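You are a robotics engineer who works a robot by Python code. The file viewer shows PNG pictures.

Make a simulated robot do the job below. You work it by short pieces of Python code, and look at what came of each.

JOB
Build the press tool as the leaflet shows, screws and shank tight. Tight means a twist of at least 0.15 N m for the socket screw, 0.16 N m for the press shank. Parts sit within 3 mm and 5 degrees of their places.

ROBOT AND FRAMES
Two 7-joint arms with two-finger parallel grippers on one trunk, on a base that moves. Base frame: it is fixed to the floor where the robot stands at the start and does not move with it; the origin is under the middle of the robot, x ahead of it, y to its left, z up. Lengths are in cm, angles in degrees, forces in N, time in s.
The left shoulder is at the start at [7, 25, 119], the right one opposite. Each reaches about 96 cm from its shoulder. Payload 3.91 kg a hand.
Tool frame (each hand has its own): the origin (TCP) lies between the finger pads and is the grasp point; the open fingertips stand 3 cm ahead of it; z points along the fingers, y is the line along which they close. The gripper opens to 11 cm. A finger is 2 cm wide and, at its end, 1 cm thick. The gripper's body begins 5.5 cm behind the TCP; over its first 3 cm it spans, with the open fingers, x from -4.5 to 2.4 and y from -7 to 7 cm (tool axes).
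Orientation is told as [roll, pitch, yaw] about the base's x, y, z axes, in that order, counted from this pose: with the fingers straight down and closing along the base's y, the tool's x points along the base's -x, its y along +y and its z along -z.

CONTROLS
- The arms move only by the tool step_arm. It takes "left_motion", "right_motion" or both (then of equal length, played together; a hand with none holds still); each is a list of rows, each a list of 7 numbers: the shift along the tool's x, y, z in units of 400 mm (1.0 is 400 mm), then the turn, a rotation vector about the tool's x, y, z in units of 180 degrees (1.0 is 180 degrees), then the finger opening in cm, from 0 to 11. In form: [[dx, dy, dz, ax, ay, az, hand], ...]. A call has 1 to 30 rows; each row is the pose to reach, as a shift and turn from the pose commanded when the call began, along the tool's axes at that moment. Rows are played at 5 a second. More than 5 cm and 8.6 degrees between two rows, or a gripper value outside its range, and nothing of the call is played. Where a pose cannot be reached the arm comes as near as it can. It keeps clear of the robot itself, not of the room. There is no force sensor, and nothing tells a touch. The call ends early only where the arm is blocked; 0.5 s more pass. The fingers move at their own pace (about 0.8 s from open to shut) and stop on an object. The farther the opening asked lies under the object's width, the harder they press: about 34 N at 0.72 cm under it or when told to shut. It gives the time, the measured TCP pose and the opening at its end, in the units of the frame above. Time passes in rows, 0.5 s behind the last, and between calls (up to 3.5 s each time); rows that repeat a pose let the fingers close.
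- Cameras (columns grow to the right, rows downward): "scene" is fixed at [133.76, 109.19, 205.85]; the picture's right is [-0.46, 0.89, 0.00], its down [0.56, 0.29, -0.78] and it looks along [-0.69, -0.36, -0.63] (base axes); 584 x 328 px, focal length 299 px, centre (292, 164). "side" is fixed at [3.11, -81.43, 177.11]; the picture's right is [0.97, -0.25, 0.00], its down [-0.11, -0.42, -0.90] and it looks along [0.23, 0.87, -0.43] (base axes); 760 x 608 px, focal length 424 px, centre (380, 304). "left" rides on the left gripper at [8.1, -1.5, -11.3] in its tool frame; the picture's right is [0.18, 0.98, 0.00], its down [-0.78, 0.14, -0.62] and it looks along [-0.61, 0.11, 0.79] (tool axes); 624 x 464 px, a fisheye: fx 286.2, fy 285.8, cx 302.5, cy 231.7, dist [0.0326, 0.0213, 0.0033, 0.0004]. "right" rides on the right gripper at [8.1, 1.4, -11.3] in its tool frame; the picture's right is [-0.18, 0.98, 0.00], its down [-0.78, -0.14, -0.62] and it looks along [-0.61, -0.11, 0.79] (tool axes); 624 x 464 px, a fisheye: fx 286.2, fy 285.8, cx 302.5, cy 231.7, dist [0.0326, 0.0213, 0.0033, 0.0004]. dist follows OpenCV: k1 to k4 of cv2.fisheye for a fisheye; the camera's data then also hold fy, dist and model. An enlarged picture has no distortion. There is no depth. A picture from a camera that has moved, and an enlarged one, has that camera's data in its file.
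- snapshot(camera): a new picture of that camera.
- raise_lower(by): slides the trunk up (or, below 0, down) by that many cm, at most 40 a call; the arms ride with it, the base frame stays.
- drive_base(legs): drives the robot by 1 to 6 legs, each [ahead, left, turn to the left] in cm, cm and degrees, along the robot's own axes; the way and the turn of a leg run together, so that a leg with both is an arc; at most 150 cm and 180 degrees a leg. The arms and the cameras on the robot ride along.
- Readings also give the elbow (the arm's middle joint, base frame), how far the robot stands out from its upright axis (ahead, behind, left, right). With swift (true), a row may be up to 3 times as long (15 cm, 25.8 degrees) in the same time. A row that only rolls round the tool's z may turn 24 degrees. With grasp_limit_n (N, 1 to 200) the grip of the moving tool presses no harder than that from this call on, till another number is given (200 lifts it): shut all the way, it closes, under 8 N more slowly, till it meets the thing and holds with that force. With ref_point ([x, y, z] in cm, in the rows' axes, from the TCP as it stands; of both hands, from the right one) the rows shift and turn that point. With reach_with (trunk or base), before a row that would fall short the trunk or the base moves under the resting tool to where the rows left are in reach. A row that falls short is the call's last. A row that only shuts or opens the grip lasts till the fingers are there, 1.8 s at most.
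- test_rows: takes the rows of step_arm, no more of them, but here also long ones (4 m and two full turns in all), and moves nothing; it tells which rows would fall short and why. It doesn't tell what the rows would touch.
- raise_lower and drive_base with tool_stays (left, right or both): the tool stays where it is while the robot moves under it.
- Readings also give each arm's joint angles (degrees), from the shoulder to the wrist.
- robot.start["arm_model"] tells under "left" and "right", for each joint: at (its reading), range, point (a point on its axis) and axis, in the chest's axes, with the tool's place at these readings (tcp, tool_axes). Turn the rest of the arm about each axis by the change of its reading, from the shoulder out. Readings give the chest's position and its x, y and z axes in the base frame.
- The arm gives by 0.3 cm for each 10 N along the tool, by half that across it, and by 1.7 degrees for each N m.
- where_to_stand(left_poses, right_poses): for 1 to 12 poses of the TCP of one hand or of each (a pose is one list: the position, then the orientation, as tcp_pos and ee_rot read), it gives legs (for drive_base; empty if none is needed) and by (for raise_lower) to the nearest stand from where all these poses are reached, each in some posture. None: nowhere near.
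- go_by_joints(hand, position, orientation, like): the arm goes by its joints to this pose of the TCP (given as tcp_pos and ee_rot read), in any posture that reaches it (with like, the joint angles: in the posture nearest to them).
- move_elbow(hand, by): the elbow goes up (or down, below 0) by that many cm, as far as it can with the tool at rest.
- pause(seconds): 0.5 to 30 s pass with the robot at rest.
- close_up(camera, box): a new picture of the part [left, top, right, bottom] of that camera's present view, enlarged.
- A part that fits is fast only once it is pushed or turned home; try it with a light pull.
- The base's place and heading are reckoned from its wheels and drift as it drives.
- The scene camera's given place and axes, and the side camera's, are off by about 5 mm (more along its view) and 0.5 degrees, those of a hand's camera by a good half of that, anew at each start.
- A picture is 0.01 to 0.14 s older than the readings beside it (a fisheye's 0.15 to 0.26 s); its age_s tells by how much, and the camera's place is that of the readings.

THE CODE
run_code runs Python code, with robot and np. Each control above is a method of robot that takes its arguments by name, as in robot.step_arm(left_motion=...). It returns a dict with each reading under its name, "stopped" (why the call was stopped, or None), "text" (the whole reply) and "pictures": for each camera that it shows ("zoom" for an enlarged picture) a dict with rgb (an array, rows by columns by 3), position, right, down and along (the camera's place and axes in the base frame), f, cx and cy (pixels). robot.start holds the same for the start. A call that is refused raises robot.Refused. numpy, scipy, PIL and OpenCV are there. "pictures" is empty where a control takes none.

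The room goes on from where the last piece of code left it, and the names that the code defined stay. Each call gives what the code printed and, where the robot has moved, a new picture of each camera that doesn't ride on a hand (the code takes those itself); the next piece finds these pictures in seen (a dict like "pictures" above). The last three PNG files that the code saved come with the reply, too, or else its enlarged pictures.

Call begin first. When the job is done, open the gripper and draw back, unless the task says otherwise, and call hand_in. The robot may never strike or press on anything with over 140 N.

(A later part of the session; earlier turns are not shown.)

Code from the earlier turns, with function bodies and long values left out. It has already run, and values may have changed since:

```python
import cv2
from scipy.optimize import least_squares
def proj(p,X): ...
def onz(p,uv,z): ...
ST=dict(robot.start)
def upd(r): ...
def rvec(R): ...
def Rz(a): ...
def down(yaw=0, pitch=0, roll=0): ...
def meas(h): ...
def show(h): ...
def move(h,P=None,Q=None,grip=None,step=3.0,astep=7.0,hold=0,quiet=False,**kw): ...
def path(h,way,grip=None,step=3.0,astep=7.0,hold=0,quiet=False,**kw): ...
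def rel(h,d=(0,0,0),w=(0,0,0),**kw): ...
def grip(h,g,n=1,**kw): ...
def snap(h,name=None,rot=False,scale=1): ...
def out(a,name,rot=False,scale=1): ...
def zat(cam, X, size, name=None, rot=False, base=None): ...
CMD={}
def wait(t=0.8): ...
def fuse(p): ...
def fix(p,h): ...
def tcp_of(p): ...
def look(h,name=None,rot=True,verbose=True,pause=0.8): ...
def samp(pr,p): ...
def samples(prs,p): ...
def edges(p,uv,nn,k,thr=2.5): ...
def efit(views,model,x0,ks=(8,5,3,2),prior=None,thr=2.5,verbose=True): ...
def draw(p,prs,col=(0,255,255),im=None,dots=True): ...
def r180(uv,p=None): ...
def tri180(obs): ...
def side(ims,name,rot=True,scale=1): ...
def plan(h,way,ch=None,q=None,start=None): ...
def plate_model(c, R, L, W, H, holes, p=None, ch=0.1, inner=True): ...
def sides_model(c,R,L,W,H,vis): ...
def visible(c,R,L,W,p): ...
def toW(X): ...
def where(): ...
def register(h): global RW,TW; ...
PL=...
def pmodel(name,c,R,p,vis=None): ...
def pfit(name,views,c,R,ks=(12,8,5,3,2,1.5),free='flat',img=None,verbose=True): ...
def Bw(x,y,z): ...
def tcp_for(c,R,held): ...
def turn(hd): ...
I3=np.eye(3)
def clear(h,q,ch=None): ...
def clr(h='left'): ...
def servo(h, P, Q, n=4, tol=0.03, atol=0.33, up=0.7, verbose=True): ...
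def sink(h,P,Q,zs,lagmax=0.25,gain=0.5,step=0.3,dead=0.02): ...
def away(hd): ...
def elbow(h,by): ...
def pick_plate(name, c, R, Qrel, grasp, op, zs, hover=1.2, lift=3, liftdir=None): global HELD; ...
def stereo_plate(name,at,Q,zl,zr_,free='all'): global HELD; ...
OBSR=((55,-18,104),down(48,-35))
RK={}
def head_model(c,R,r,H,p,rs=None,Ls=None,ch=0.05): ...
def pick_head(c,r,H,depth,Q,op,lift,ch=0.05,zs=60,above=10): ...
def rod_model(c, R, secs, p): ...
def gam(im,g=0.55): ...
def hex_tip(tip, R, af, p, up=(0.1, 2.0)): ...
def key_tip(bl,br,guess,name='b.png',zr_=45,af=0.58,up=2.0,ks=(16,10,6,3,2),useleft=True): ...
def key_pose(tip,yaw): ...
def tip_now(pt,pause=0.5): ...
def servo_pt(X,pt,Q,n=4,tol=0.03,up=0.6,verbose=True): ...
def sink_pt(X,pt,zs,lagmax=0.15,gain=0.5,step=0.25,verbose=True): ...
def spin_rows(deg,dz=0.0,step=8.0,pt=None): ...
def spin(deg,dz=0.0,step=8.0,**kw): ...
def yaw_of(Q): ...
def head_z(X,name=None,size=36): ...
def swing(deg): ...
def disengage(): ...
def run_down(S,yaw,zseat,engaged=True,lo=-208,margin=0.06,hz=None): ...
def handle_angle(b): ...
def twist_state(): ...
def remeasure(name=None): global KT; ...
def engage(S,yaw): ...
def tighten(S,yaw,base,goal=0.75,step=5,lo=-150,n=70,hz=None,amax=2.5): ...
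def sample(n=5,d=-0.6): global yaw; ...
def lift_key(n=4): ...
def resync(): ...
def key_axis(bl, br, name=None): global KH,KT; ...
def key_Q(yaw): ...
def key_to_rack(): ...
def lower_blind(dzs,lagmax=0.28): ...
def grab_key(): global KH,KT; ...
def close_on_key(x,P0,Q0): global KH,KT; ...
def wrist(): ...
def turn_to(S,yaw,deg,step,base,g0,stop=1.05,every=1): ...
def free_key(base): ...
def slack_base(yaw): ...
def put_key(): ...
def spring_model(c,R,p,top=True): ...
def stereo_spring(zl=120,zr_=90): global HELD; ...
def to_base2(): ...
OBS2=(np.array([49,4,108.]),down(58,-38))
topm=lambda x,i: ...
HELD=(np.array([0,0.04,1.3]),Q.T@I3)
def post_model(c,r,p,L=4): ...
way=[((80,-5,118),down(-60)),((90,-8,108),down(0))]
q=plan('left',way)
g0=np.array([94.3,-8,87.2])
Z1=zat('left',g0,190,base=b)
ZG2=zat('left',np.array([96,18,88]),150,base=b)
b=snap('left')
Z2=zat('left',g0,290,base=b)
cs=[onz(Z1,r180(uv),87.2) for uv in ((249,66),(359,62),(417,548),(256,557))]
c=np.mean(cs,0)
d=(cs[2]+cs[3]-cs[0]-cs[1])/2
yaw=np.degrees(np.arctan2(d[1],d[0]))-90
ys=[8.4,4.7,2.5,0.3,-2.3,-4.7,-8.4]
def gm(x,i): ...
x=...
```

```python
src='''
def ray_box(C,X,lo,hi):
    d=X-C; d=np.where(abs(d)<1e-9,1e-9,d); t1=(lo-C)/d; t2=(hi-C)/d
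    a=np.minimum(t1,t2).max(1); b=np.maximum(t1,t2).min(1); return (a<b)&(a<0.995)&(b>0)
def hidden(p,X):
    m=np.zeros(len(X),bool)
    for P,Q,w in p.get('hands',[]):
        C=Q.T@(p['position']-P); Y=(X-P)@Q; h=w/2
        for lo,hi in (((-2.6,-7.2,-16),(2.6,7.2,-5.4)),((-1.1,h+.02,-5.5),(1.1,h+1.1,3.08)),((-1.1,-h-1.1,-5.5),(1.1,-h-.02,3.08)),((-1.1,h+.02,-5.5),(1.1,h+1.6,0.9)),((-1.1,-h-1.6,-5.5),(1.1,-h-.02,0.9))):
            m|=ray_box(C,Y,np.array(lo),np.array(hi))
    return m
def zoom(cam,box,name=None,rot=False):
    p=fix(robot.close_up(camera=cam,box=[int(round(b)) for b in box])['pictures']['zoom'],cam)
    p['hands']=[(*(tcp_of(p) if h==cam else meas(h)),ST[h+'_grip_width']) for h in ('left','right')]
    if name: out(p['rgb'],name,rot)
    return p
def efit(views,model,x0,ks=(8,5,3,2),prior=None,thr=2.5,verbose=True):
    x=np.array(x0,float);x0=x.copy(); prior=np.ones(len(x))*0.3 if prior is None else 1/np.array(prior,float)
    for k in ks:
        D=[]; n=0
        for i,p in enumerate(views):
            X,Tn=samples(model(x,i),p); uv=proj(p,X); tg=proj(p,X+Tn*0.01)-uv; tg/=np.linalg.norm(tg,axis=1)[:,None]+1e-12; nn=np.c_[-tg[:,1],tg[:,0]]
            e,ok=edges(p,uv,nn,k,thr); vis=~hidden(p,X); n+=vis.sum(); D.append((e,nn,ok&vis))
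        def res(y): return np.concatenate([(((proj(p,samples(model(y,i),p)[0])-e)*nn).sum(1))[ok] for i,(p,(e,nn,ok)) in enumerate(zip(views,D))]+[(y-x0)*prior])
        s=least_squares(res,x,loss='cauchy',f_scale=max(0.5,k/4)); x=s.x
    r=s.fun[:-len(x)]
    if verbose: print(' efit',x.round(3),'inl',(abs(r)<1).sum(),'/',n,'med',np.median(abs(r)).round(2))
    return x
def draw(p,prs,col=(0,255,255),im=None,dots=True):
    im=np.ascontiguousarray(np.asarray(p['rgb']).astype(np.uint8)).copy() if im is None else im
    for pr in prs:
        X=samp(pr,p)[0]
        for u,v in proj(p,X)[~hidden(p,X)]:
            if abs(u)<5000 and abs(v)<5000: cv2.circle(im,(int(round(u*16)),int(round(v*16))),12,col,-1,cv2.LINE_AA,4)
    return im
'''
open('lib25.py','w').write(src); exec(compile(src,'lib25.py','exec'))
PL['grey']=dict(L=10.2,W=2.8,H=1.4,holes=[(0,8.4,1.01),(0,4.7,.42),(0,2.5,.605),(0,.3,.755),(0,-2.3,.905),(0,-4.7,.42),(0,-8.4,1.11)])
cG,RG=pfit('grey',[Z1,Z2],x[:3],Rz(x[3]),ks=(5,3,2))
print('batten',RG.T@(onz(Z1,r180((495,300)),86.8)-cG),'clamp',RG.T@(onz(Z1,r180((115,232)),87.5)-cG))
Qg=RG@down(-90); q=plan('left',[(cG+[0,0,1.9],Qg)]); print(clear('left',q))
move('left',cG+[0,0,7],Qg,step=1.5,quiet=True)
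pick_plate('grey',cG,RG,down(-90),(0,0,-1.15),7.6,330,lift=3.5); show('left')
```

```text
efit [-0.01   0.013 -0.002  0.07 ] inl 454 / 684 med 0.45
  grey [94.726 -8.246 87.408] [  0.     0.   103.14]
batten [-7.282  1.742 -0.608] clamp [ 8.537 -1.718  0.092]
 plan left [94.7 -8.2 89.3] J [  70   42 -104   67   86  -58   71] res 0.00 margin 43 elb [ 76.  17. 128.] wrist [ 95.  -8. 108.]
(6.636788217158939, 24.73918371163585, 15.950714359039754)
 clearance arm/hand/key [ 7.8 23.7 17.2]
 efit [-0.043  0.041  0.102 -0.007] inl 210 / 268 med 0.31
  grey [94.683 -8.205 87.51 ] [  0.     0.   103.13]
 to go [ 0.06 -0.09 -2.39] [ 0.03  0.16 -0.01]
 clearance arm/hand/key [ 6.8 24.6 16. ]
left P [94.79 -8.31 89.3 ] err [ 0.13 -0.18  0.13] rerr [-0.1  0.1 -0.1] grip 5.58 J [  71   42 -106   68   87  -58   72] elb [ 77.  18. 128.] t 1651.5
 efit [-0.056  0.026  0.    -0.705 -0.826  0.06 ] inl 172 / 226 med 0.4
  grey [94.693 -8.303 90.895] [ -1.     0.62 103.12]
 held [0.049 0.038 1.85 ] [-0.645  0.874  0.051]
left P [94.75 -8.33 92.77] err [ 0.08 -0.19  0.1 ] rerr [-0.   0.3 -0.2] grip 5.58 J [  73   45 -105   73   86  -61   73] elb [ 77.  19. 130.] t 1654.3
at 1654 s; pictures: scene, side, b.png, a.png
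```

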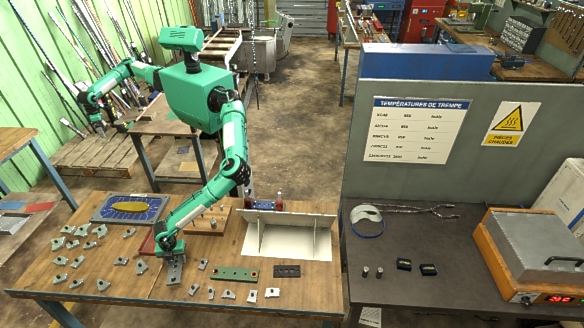

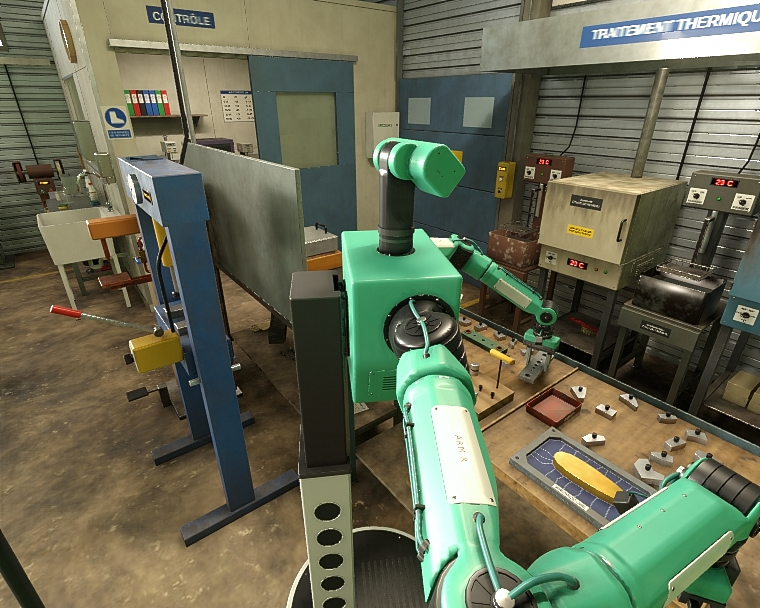

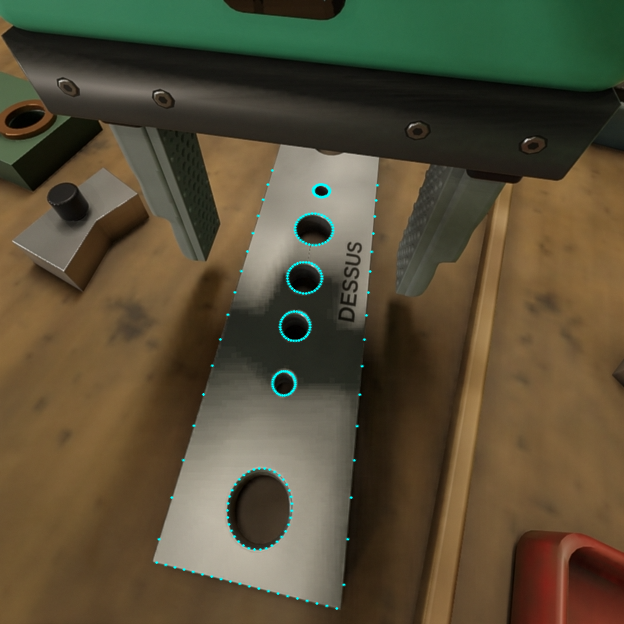

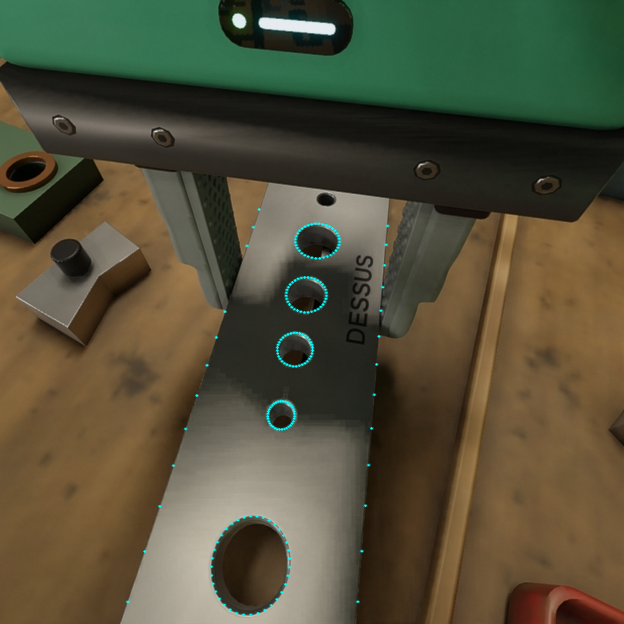

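```python
def refit_held(name,zs=330,img='a.png'):
    global HELD
    b=snap('left'); P,Q=tcp_of(b); c=P+Q@HELD[0]; z=zat('left',c+Q@[2,0,0],zs,base=b)
    c,R=pfit(name,[z],c,Q@HELD[1],free='all',ks=(8,5,3,2,1.5),img=img,verbose=False); HELD=(Q.T@(c-P),Q.T@R)
    print(' held',HELD[0],rvec(HELD[1]@down(-90)),rvec(HELD[1]@down(90))[:0],'grip',ST['left_grip_width'])
refit_held('grey'); wait(4); refit_held('grey')
P=CMD['left'][0]; move('left',(P[0],P[1],112),step=1.5,quiet=True); wait(); refit_held('grey')
```

```text
held [0.05  0.041 1.837] [ 0.846 -0.81  -0.095] [] grip 5.58
 held [0.051 0.039 1.842] [ 0.633 -0.818 -0.086] [] grip 5.58
 held [0.037 0.041 1.867] [ 1.294 -0.216 -0.145] [] grip 5.58
at 1662 s; pictures: scene, side, a.png
```

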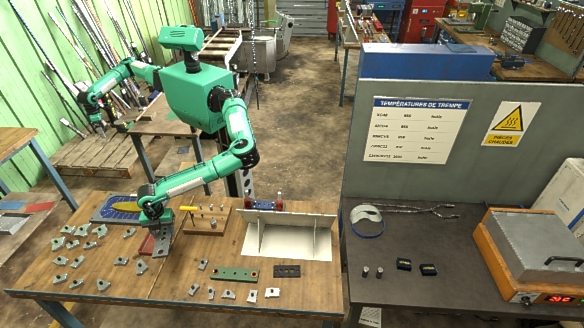

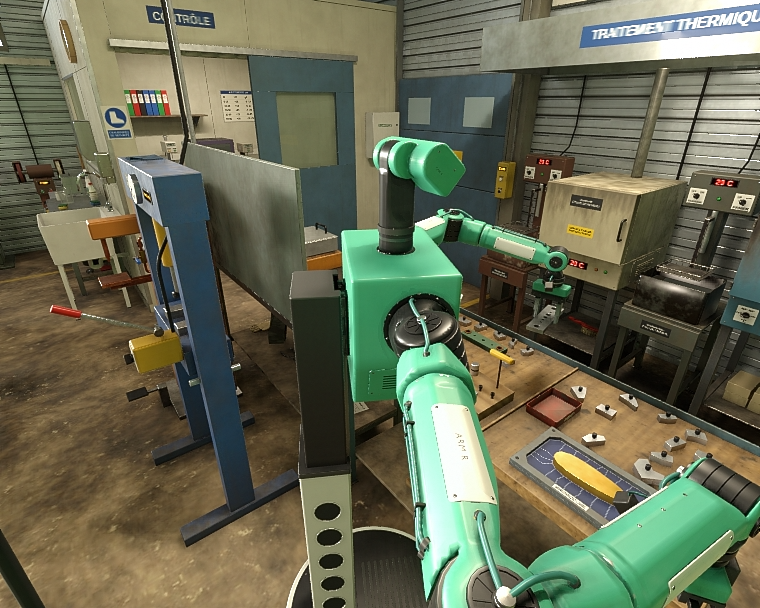

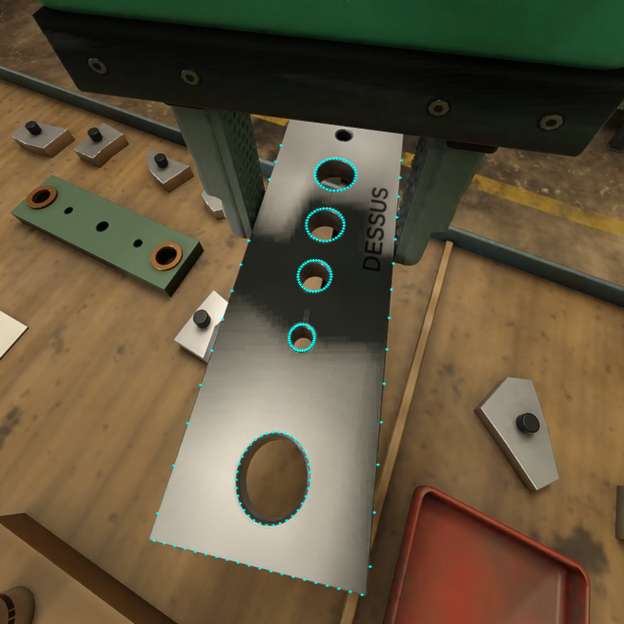

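```python
def back(yaw=-90,z=112):
    P=CMD['left'][0]; hd=where()[1]
    if P[2]<112: move('left',(P[0],P[1],112),step=2,quiet=True)
    t=np.r_[where()[0],0]+Rz(hd)@[41,31,0]; t[2]=120
    move('left',t,down(yaw+hd),step=2,astep=5,quiet=True)
    turn(-0.6); move('left',(59,25.3,z),down(yaw),step=2,quiet=True); register('left'); show('left')
back()
def unpark2(): path('right',[((66,-28,117),down(10,0)),((54,-6,115),down(45,-25)),OBS2],step=3.5,quiet=True); elbow('right',131-toW(ST['right_elbow'])[2])
unpark2()
stereo_plate('grey',(59,25.3,106),down(-90),340,190); print(rvec(HELD[1]@down(-90)))
```

```text
base at [20.541 -8.333] -0.2834341060385235
 located left 264 marks, px 0.04 shift [ 0.01  0.01 -0.03 -0.04  0.08  0.09]
registered [ 0.03  0.   -0.02] [ 0.    0.   -0.02]
left P [ 58.99  25.23 112.05] err [-0.05 -0.08  0.05] rerr [-0.1  0.  -0.1] grip 5.58 J [  88   78 -103  135   79  -80  -31] elb [ 38.  55. 138.] t 1673.8
right P [ 48.99   3.93 107.83] err [-0.01 -0.07 -0.17] rerr [-0.3  0.1 -0.1] grip 11.0 J [  82    1 -116  132 -154   72  -92] elb [ 66. -33. 132.] t 1679.9
 efit [ 0.007  0.021 -0.033 -0.359 -1.022 -0.049] inl 411 / 518 med 0.28
  grey [ 58.983  25.401 104.136] [-0.73  0.18 -0.08]
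 held [0.058 0.047 1.901]
[ 0.272 -0.572 -0.088]
at 1682 s; pictures: scene, side, b.png
```

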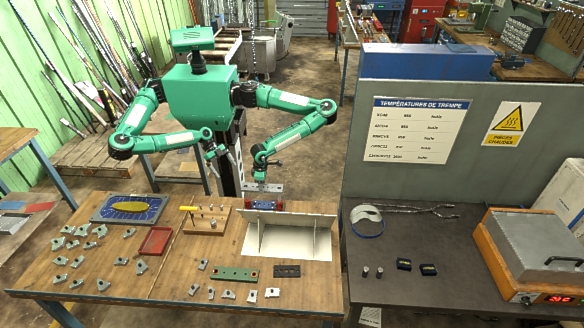

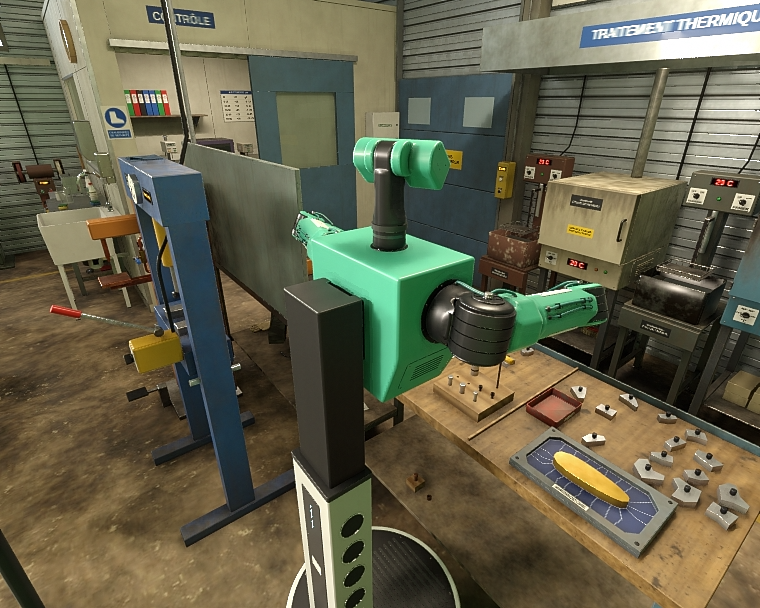

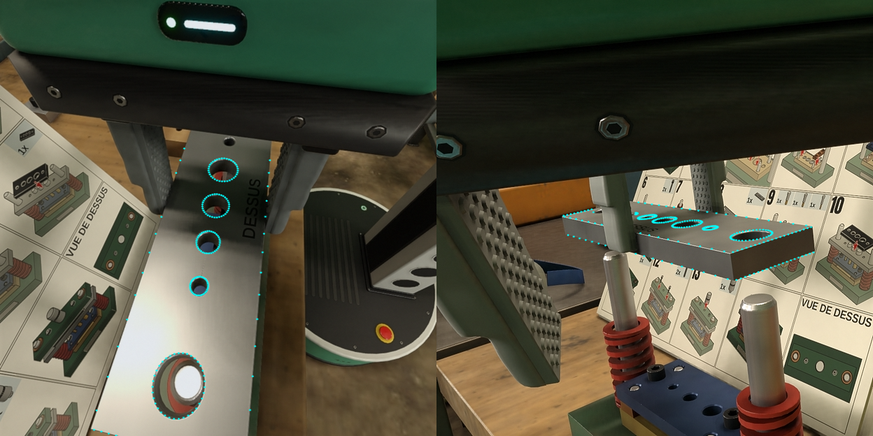

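```python
PC=np.array([58.855,25.255,0]); PR=Rz(-0.24)
def pose_plate(name,zl=340,zr_=190,img='b.png',upd_=True):
    global HELD
    bl=look('left',verbose=False,pause=0.5); br=look('right',pause=0,verbose=False); P0,Q0=tcp_of(bl)
    c=P0+Q0@HELD[0]; z=zat('left',c+Q0@[2,0,0],zl,base=bl); zr=zat('right',c,zr_,base=br)
    c,R=pfit(name,[z,zr],c,Q0@HELD[1],free='all',ks=(6,4,2,1.5),verbose=False)
    if upd_: HELD=(Q0.T@(c-P0),Q0.T@R)
    print(' plate off',(c-PC).round(3),'rot',rvec(R@PR.T).round(2),'held',HELD[0].round(3))
    if img: side([draw(p,pmodel(name,c,R,p)) for p in (z,zr)],img,scale=0.9)
    return c,R,bl,br
Pt,Qt=tcp_for(PC+[0,0,102.55],PR,HELD); servo('left',Pt,Qt); c,R,bl,br=pose_plate('grey')
z=zat('left',Bw(0,8.4,13),80,base=bl); zr=zat('right',Bw(0,-8.4,13),70,base=br); side([z,zr],'a.png',scale=0.7)
```

```text
servo err [-0.133 -0.172 -1.589] [ 0.73 -0.17 -0.16]
  servo err [-0.056 -0.069  0.19 ] [ 0.34 -0.28 -0.17]
  servo err [ 0.027 -0.019 -0.013] [-0.1   0.04 -0.17]
 plate off [ -0.028   0.013 102.567] rot [ 0.08 -0.03  0.15] held [0.055 0.045 1.893]
at 1686 s; pictures: scene, side, b.png, a.png
```

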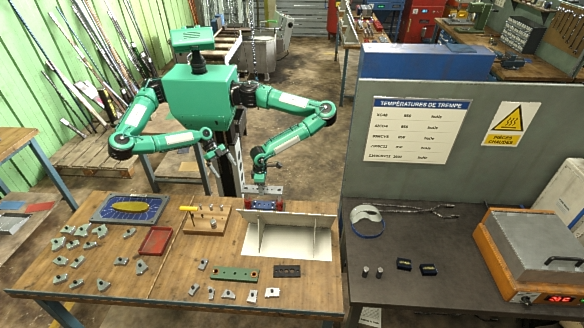

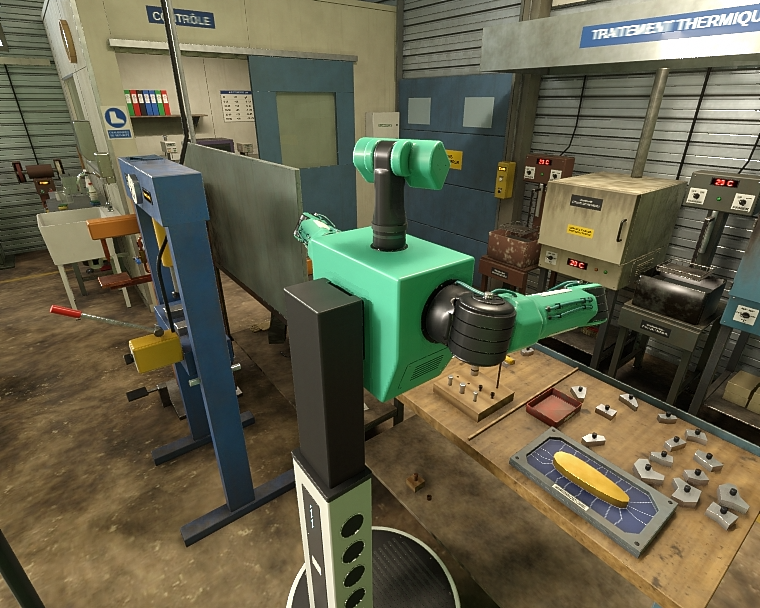

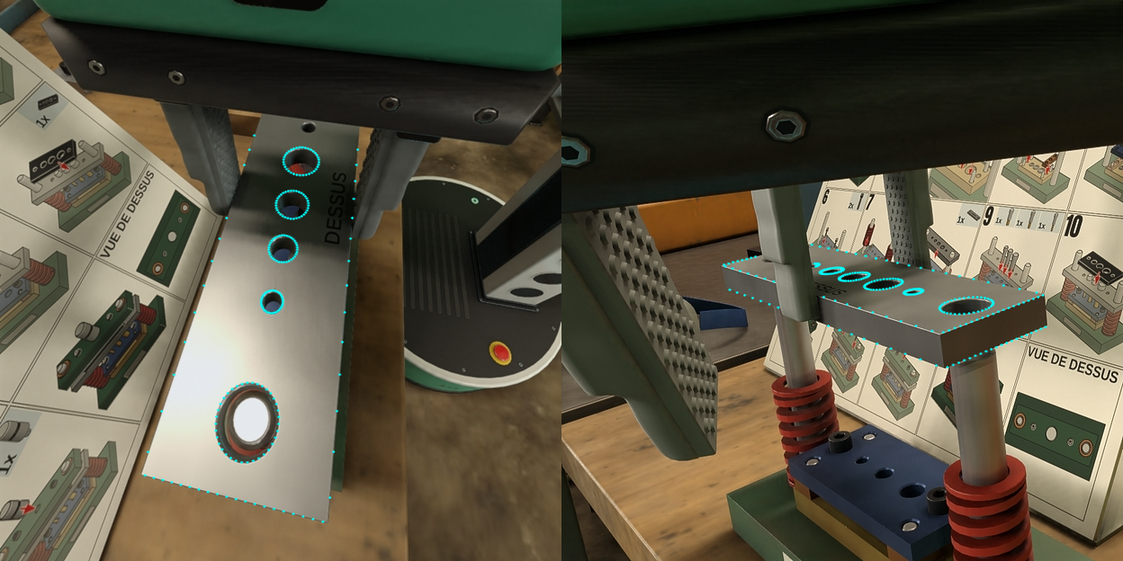

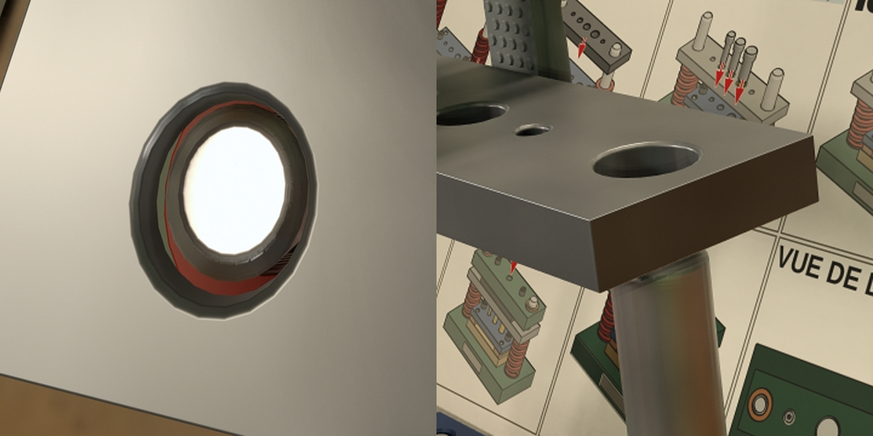

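```python
Pt,Qt=tcp_for(PC+[0,0,102.55],PR,HELD); dz=Pt[2]-102.55
b=sink('left',Pt,Qt,np.array([102.15,101.9,101.65,101.3,100.7])+dz,lagmax=0.16,step=0.2)
c,R,bl,br=pose_plate('grey')
```

```text
z 104.04 lag 0.06 xy [-0.03   0.058] rot [ 0.07 -0.02  0.14] grip 5.58
  z 103.79 lag 0.04 xy [-0.025  0.012] rot [ 0.08 -0.02  0.13] grip 5.58
  z 103.54 lag 0.11 xy [0.023 0.009] rot [-0.09  0.04  0.02] grip 5.58
  z 103.19 lag 0.05 xy [ 0.027 -0.004] rot [ 0.08  0.03 -0.05] grip 5.58
  z 102.59 lag 0.13 xy [ 0.036 -0.024] rot [ 0.05  0.03 -0.04] grip 5.58
 plate off [  0.033  -0.02  100.832] rot [-0.28  0.12 -0.06] held [0.057 0.044 1.895]
at 1694 s; pictures: scene, side, b.png
```

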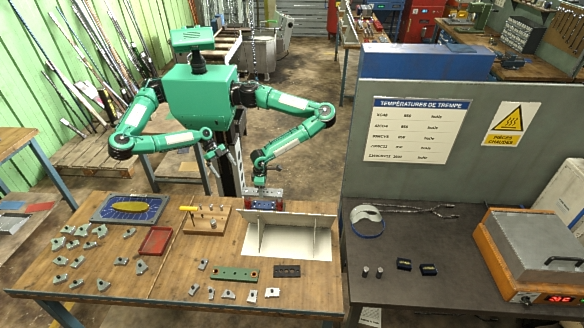

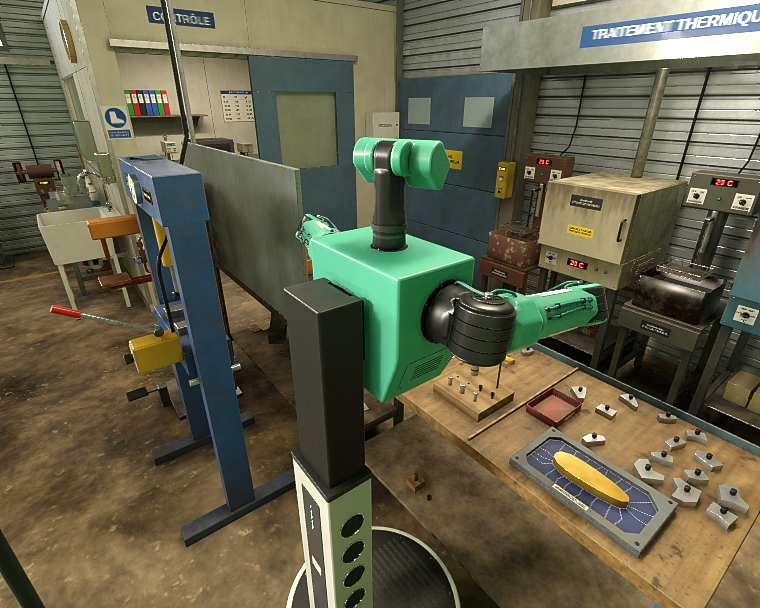

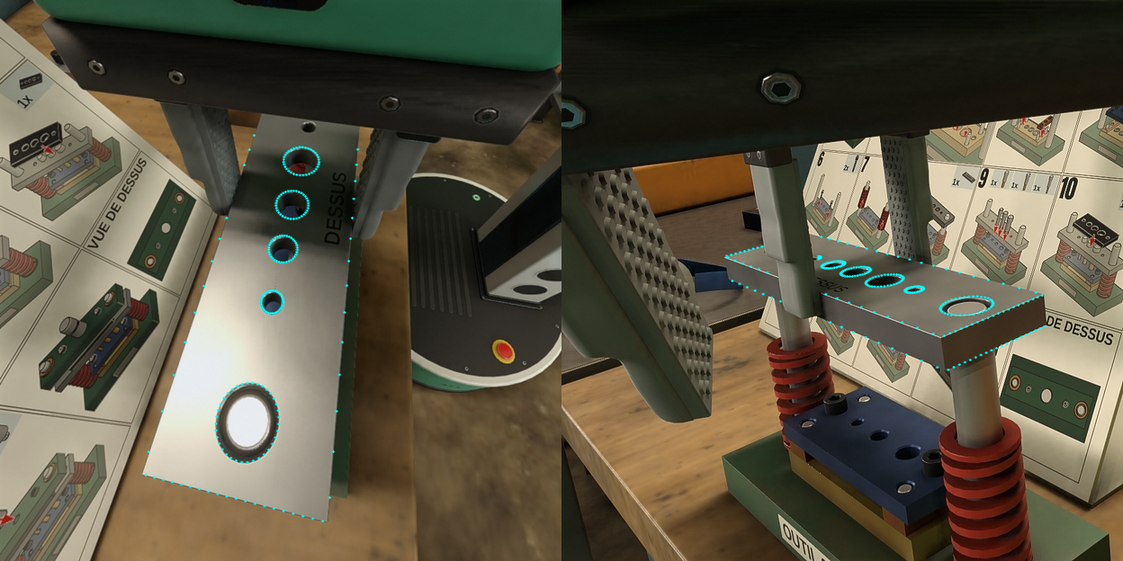

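```python
Pt2=Pt+[0.015,-0.01,0]
b=sink('left',Pt2,Qt,np.array([100.1,99.3,98.5,97.7,96.9,96.4])+dz,lagmax=0.25,step=0.3)
c,R,bl,br=pose_plate('grey')
```

```text
z 101.99 lag -0.03 xy [-0.014 -0.014] rot [ 0.14 -0.13  0.09] grip 5.58
  z 101.19 lag -0.03 xy [-0.003 -0.015] rot [0.03 0.07 0.13] grip 5.58
  z 100.39 lag -0.07 xy [-0.003  0.006] rot [-0.02  0.07  0.16] grip 5.58
  z 99.59 lag -0.04 xy [-0.001 -0.017] rot [0.11 0.09 0.18] grip 5.58
  z 98.79 lag -0.11 xy [-0.004 -0.016] rot [0.11 0.06 0.19] grip 5.58
  z 98.29 lag -0.09 xy [-0.014 -0.026] rot [ 0.28 -0.03  0.18] grip 5.58
 plate off [-0.    -0.024 96.296] rot [-0.35  0.1   0.08] held [0.057 0.043 1.908]
at 1704 s; pictures: scene, side, b.png
```

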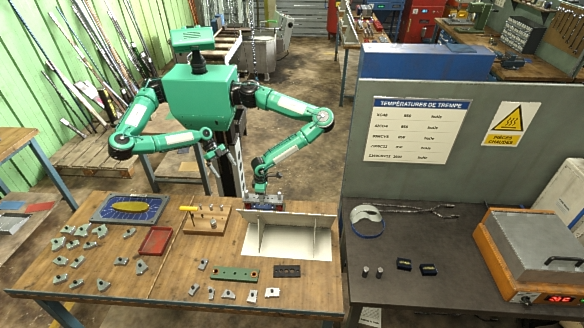

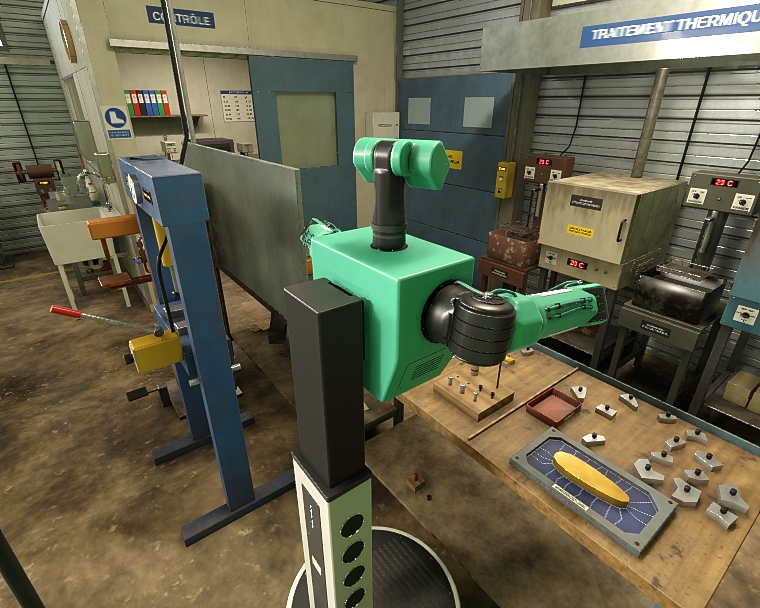

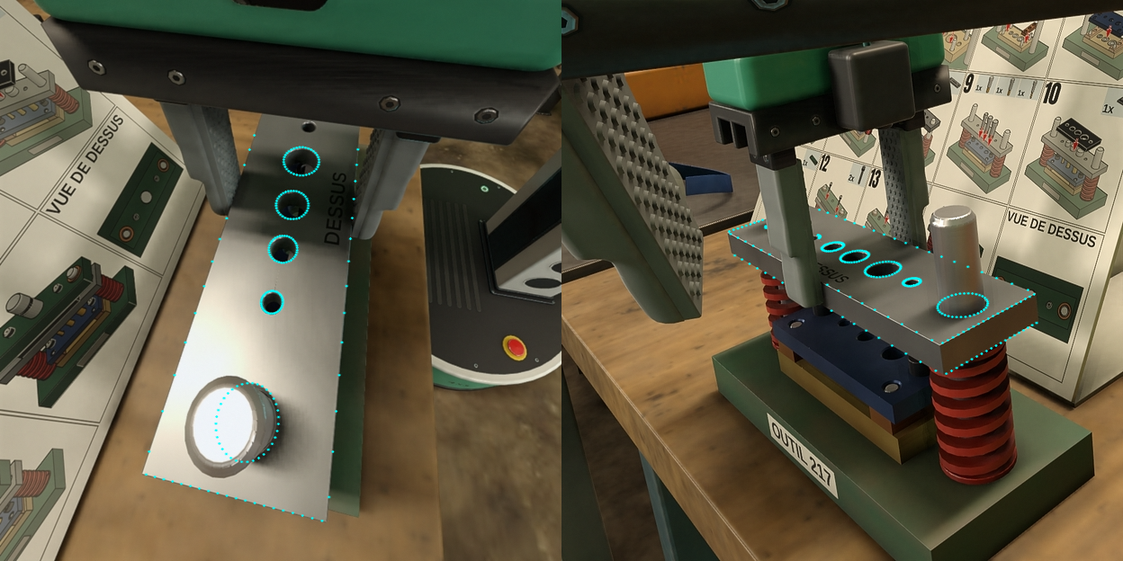

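```python
b=sink('left',Pt2,Qt,np.array([96.1,95.9,95.8])+dz,lagmax=0.22,step=0.15)
c,R,bl,br=pose_plate('grey',img=None)
grip('left',7.6,quiet=True); wait(0.5); rel('left',(0,0,4),step=0.8,quiet=True); move('left',(59,22,106),step=1.5,quiet=True)
bl=look('left',verbose=False); br=look('right',pause=0,verbose=False); z=zat('left',c,300,base=bl); zr=zat('right',c,190,base=br)
GREY,RGREY=pfit('grey',[z,zr],c,PR,free='all',ks=(6,4,2,1.5),img='a.png')
```

```text
z 97.99 lag 0.14 xy [-0.    -0.032] rot [0.5  0.17 0.23] grip 5.59
  z 97.79 lag 0.34 xy [-0.006 -0.03 ] rot [0.47 0.09 0.22] grip 5.59
  lagging: stop
 plate off [ 0.003 -0.025 96.223] rot [0.12 0.17 0.1 ] held [0.054 0.043 1.908]
 efit [0.007 0.    0.002 0.125 0.574 0.075] inl 532 / 704 med 0.37
  grey [58.865 25.23  96.225] [ 0.12  0.57 -0.17]
at 1711 s; pictures: scene, side, a.png
```

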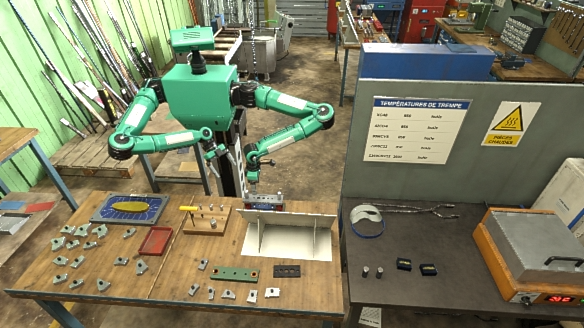

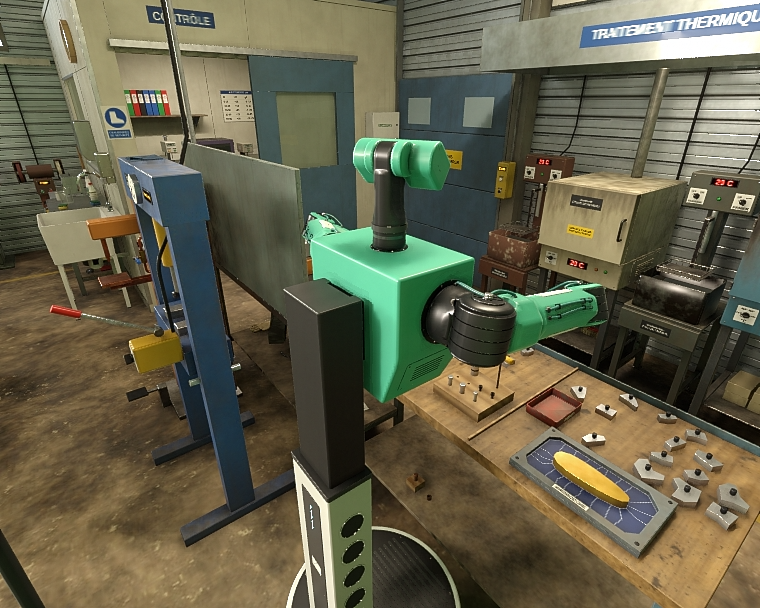

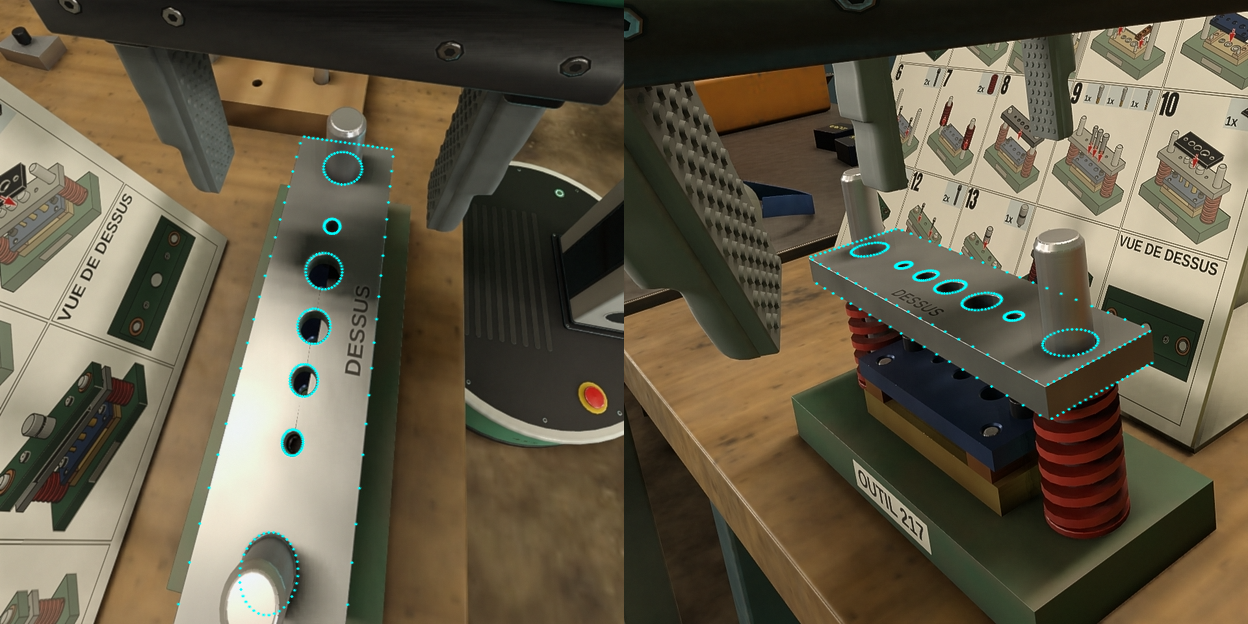

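```python
OBSR2=(np.array([52,-21,105.]),OBSR[1])
def to_rack2(): path('right',[((50,-6,109),down(48,-36)),OBSR2],step=3,quiet=True)
def to_base2(): 
    path('right',[((50,-6,109),down(48,-36)),OBS2],step=3,quiet=True); upd(robot.move_elbow(hand='right',by=float(131-toW(ST['right_elbow'])[2])))
to_rack2(); move('left',(60,15,108),down(-90),quiet=True); move('left',(62.5,0.5,103),down(-90),step=2,grip=6,quiet=True)
bl=look('left'); br=look('right',pause=0)
names=['pM','pL','pS']; ims=[]
for n,(r,rs) in zip(names,((.85,.65),(1.0,.8),(.7,.5))):
    c=np.array(RK[n][:3]); vs=[zat('left',c-[0,0,1.2],70,base=bl),zat('right',c-[0,0,1.5],60,base=br)]
    mod=lambda x,i:head_model(x[:3],I3,x[3],x[4],vs[i],rs=x[5],Ls=(0.6,2.3),ch=0.1)[:(4 if i else 3)]
    x=efit(vs,mod,[*c,r,.8,rs],ks=(20,14,9,6,3,2),prior=[1,1,1,.3,.3,.3]); print(n); RK[n]=x
    ims.append(np.vstack([draw(p,mod(x,i))[::-1,::-1] for i,p in enumerate(vs)]))
out(np.hstack(ims),'a.png',scale=0.7)
```

```text
Traceback (most recent call last):
  File "code160", line 5, in <module>
    to_rack2(); move('left',(60,15,108),down(-90),quiet=True); move('left',(62.5,0.5,103),down(-90),step=2,grip=6,quiet=True)
    ~~~~~~~~^^
  File "code160", line 2, in to_rack2
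    def to_rack2(): path('right',[((50,-6,109),down(48,-36)),OBSR2],step=3,quiet=True)
                    ~~~~^^^^^^^^^^^^^^^^^^^^^^^^^^^^^^^^^^^^^^^^^^^^^^^^^^^^^^^^^^^^^^
RuntimeError: test: right hand would fall short: row 5, 6, 7, 8, 9, 10 (row 5: joint 4 at its end (1 is at the shoulder); short by 1.4 cm and 0.0 degrees; the last pose is in reach with the trunk moved by 5.0 cm; with reach_with the robot looks for a place from which the rows are in reach)
at 1711 s; pictures: scene, side
```

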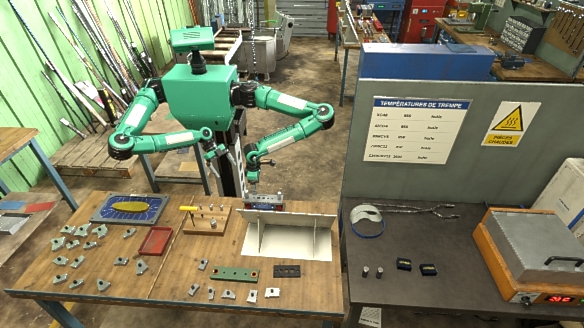

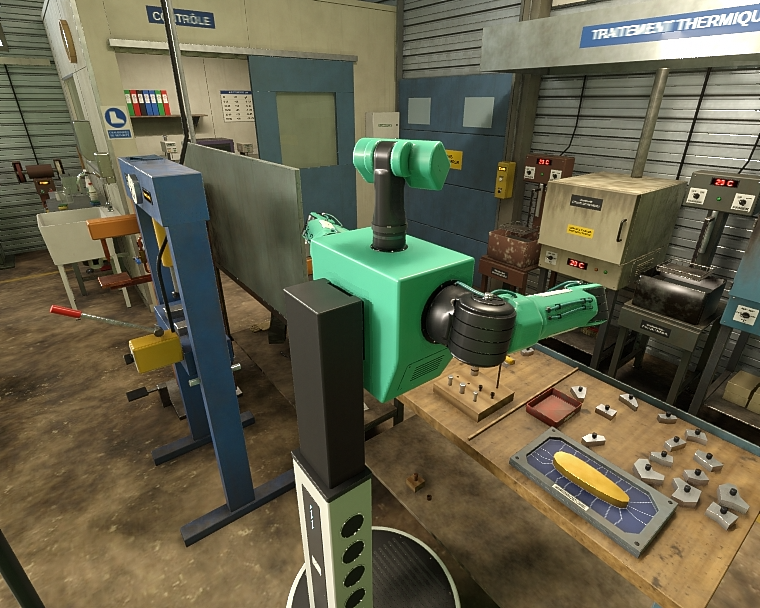

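```python
OBSR2=(np.array([57,-23,103.]),OBSR[1])
def to_rack2(): path('right',[((52,-4,106),down(48,-36)),OBSR2],step=3,quiet=True)
def to_base2(): 
    path('right',[((52,-4,106),down(48,-36)),OBS2],step=3,quiet=True); upd(robot.move_elbow(hand='right',by=float(131-toW(ST['right_elbow'])[2])))
to_rack2(); show('right'); move('left',(60,15,108),down(-90),quiet=True); move('left',(62.5,0.5,103),down(-90),step=2,grip=6,quiet=True)
bl=look('left'); br=look('right',pause=0)
names=['pM','pL','pS']; ims=[]
for n,(r,rs) in zip(names,((.85,.65),(1.0,.8),(.7,.5))):
    c=np.array(RK[n][:3]); vs=[zat('left',c-[0,0,1.2],70,base=bl),zat('right',c-[0,0,1.5],60,base=br)]
    mod=lambda x,i:head_model(x[:3],I3,x[3],x[4],vs[i],rs=x[5],Ls=(0.6,2.3),ch=0.1)[:(4 if i else 3)]
    x=efit(vs,mod,[*c,r,.8,rs],ks=(20,14,9,6,3,2),prior=[1,1,1,.3,.3,.3]); print(n); RK[n]=x
    ims.append(np.vstack([draw(p,mod(x,i))[::-1,::-1] for i,p in enumerate(vs)]))
out(np.hstack(ims),'a.png',scale=0.7)
```

```text
right P [ 56.93 -23.07 102.99] err [-0.07 -0.07 -0.01] rerr [0.1 0.1 0.2] grip 11.0 J [  73   58 -118  140 -162   49 -121] elb [ 49. -66. 132.] t 1714.1
leaflet not in view
locate: only 10 marks
 efit [62.5    3.751 93.26   0.775  0.2    0.65 ] inl 26 / 60 med 0.96
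pM
 efit [62.57  -1.748 93.093  0.967  1.052  0.766] inl 79 / 102 med 0.3
pL
 efit [62.526 -7.254 93.073  0.688  0.998  0.489] inl 126 / 152 med 0.4
pS
at 1719 s; pictures: scene, side, a.png
```

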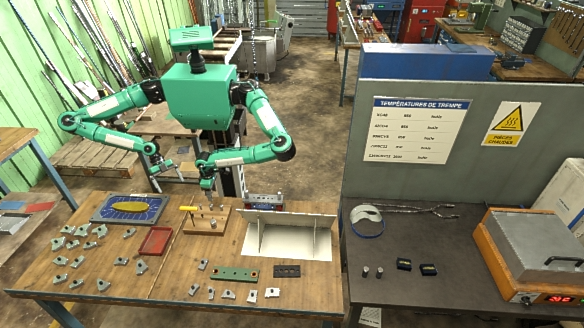

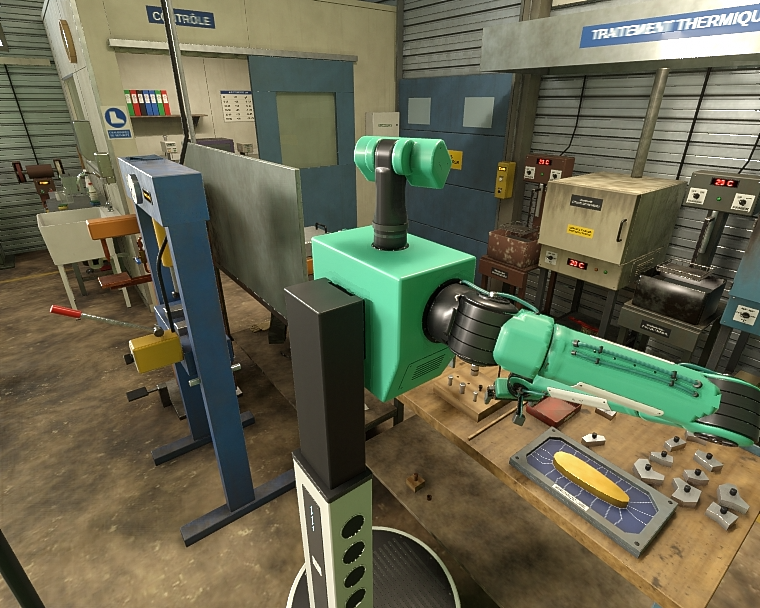

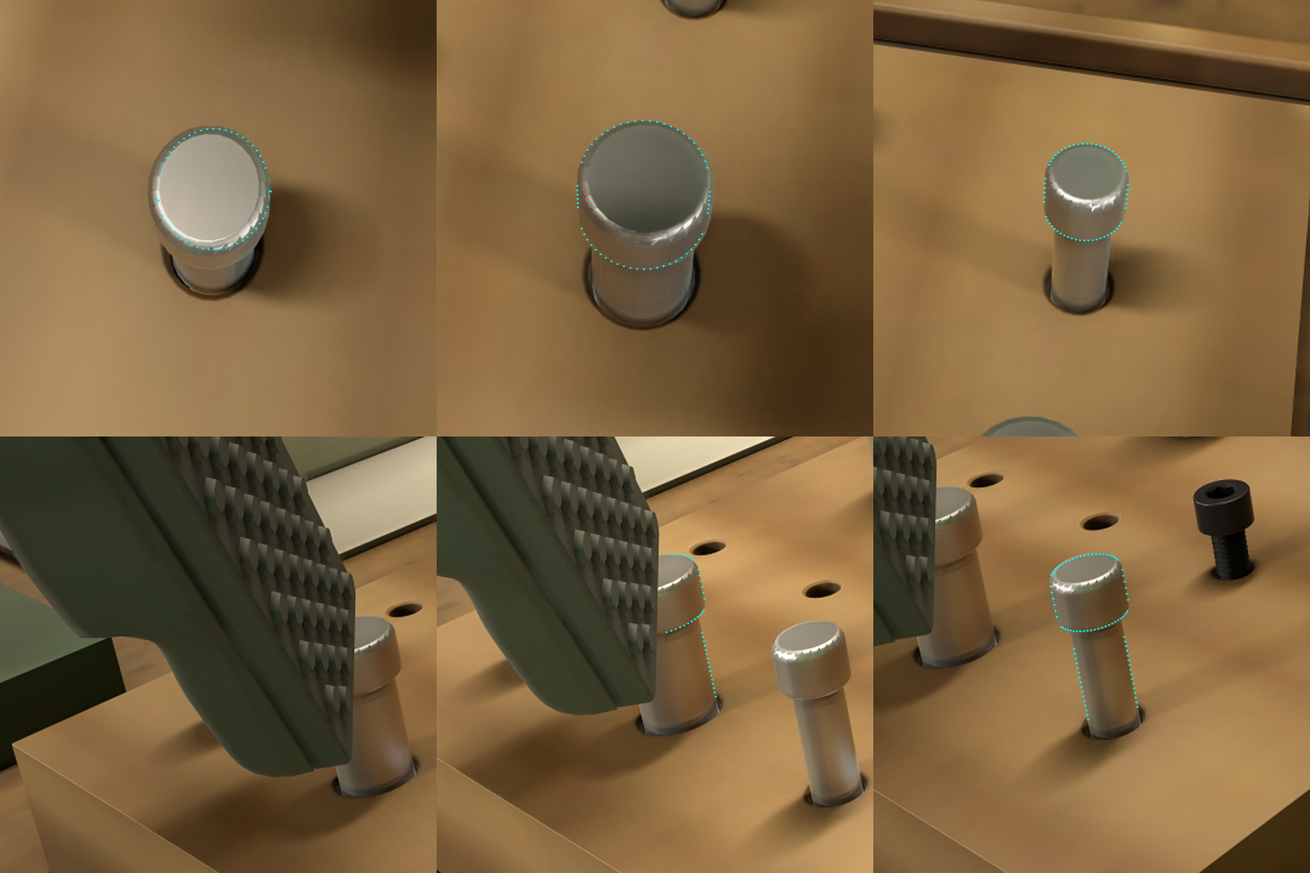

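```python
HELD=pick_head((62.55,-1.76,93.05),1.0,1.0,0.85,down(-90),4.0,5.0,ch=0.12,zs=75,above=6)
```

```text
efit [62.532 -1.691] inl 34 / 60 med 0.41
 to go [ 0.07 -0.13 -1.79]
left P [62.63 -1.84 95.36] err [0.01 0.05 0.1 ] rerr [ 0.2  0.2 -0.2] grip 1.89 J [  71   28 -108  112   62  -73    2] elb [ 62.  33. 126.] t 1724.5
left P [ 62.77  -1.81 100.21] err [ 0.15  0.09 -0.05] rerr [ 0.1  0.1 -0.2] grip 1.88 J [  74   29 -105  116   67  -77    3] elb [ 62.  34. 129.] t 1726.4
at 1727 s; pictures: scene, side, b.png
```

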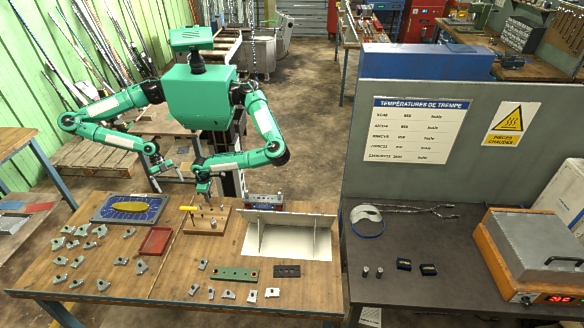

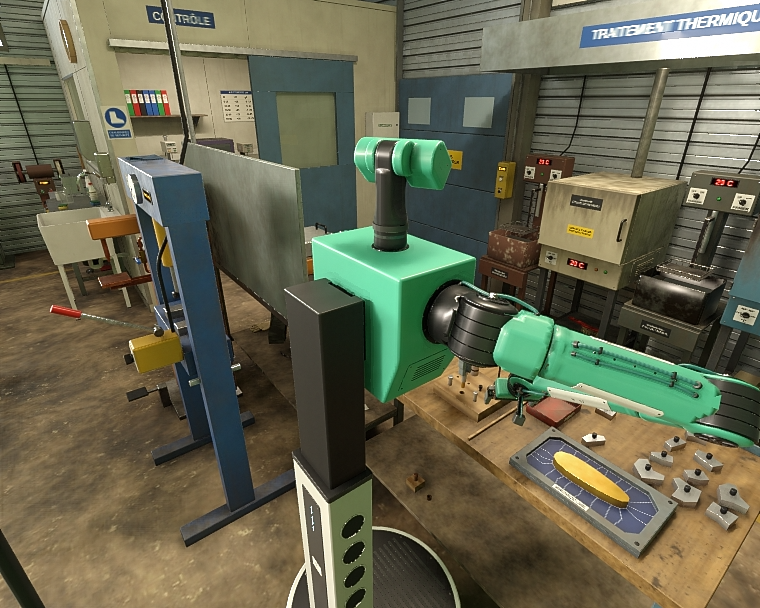

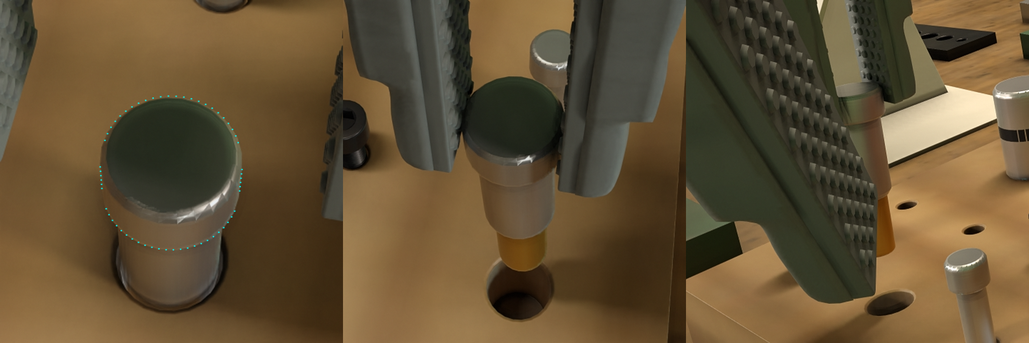

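```python
def carry_to_base(z=112):
    P=CMD['left'][0]; move('left',(P[0],P[1],z),step=2,quiet=True); move('left',(59,24,z),down(-90),step=2.5,quiet=True); to_base2()
carry_to_base(); move('left',(59,23,107),step=1.5,quiet=True)
bl=look('left'); br=look('right',pause=0); P0,Q0=tcp_of(bl); c=P0+Q0@HELD[0]
vs=[zat('left',c-[0,0,3],120,base=bl),zat('right',c-[0,0,3.2],90,base=br)]
m=lambda p:rod_model(c,I3,[(1.0,3.8,.8),(3.8,6.3,.6)],p)+head_model(c,I3,1.0,1.0,p)
side([draw(p,m(p)) for p in vs],'a.png')
```

```text
located left 256 marks, px 0.04 shift [-0.1   0.08  0.    0.    0.19  0.02]
 located right 222 marks, px 0.02 shift [-0.06 -0.09 -0.03 -0.02 -0.02 -0.01]
at 1738 s; pictures: scene, side, a.png
```

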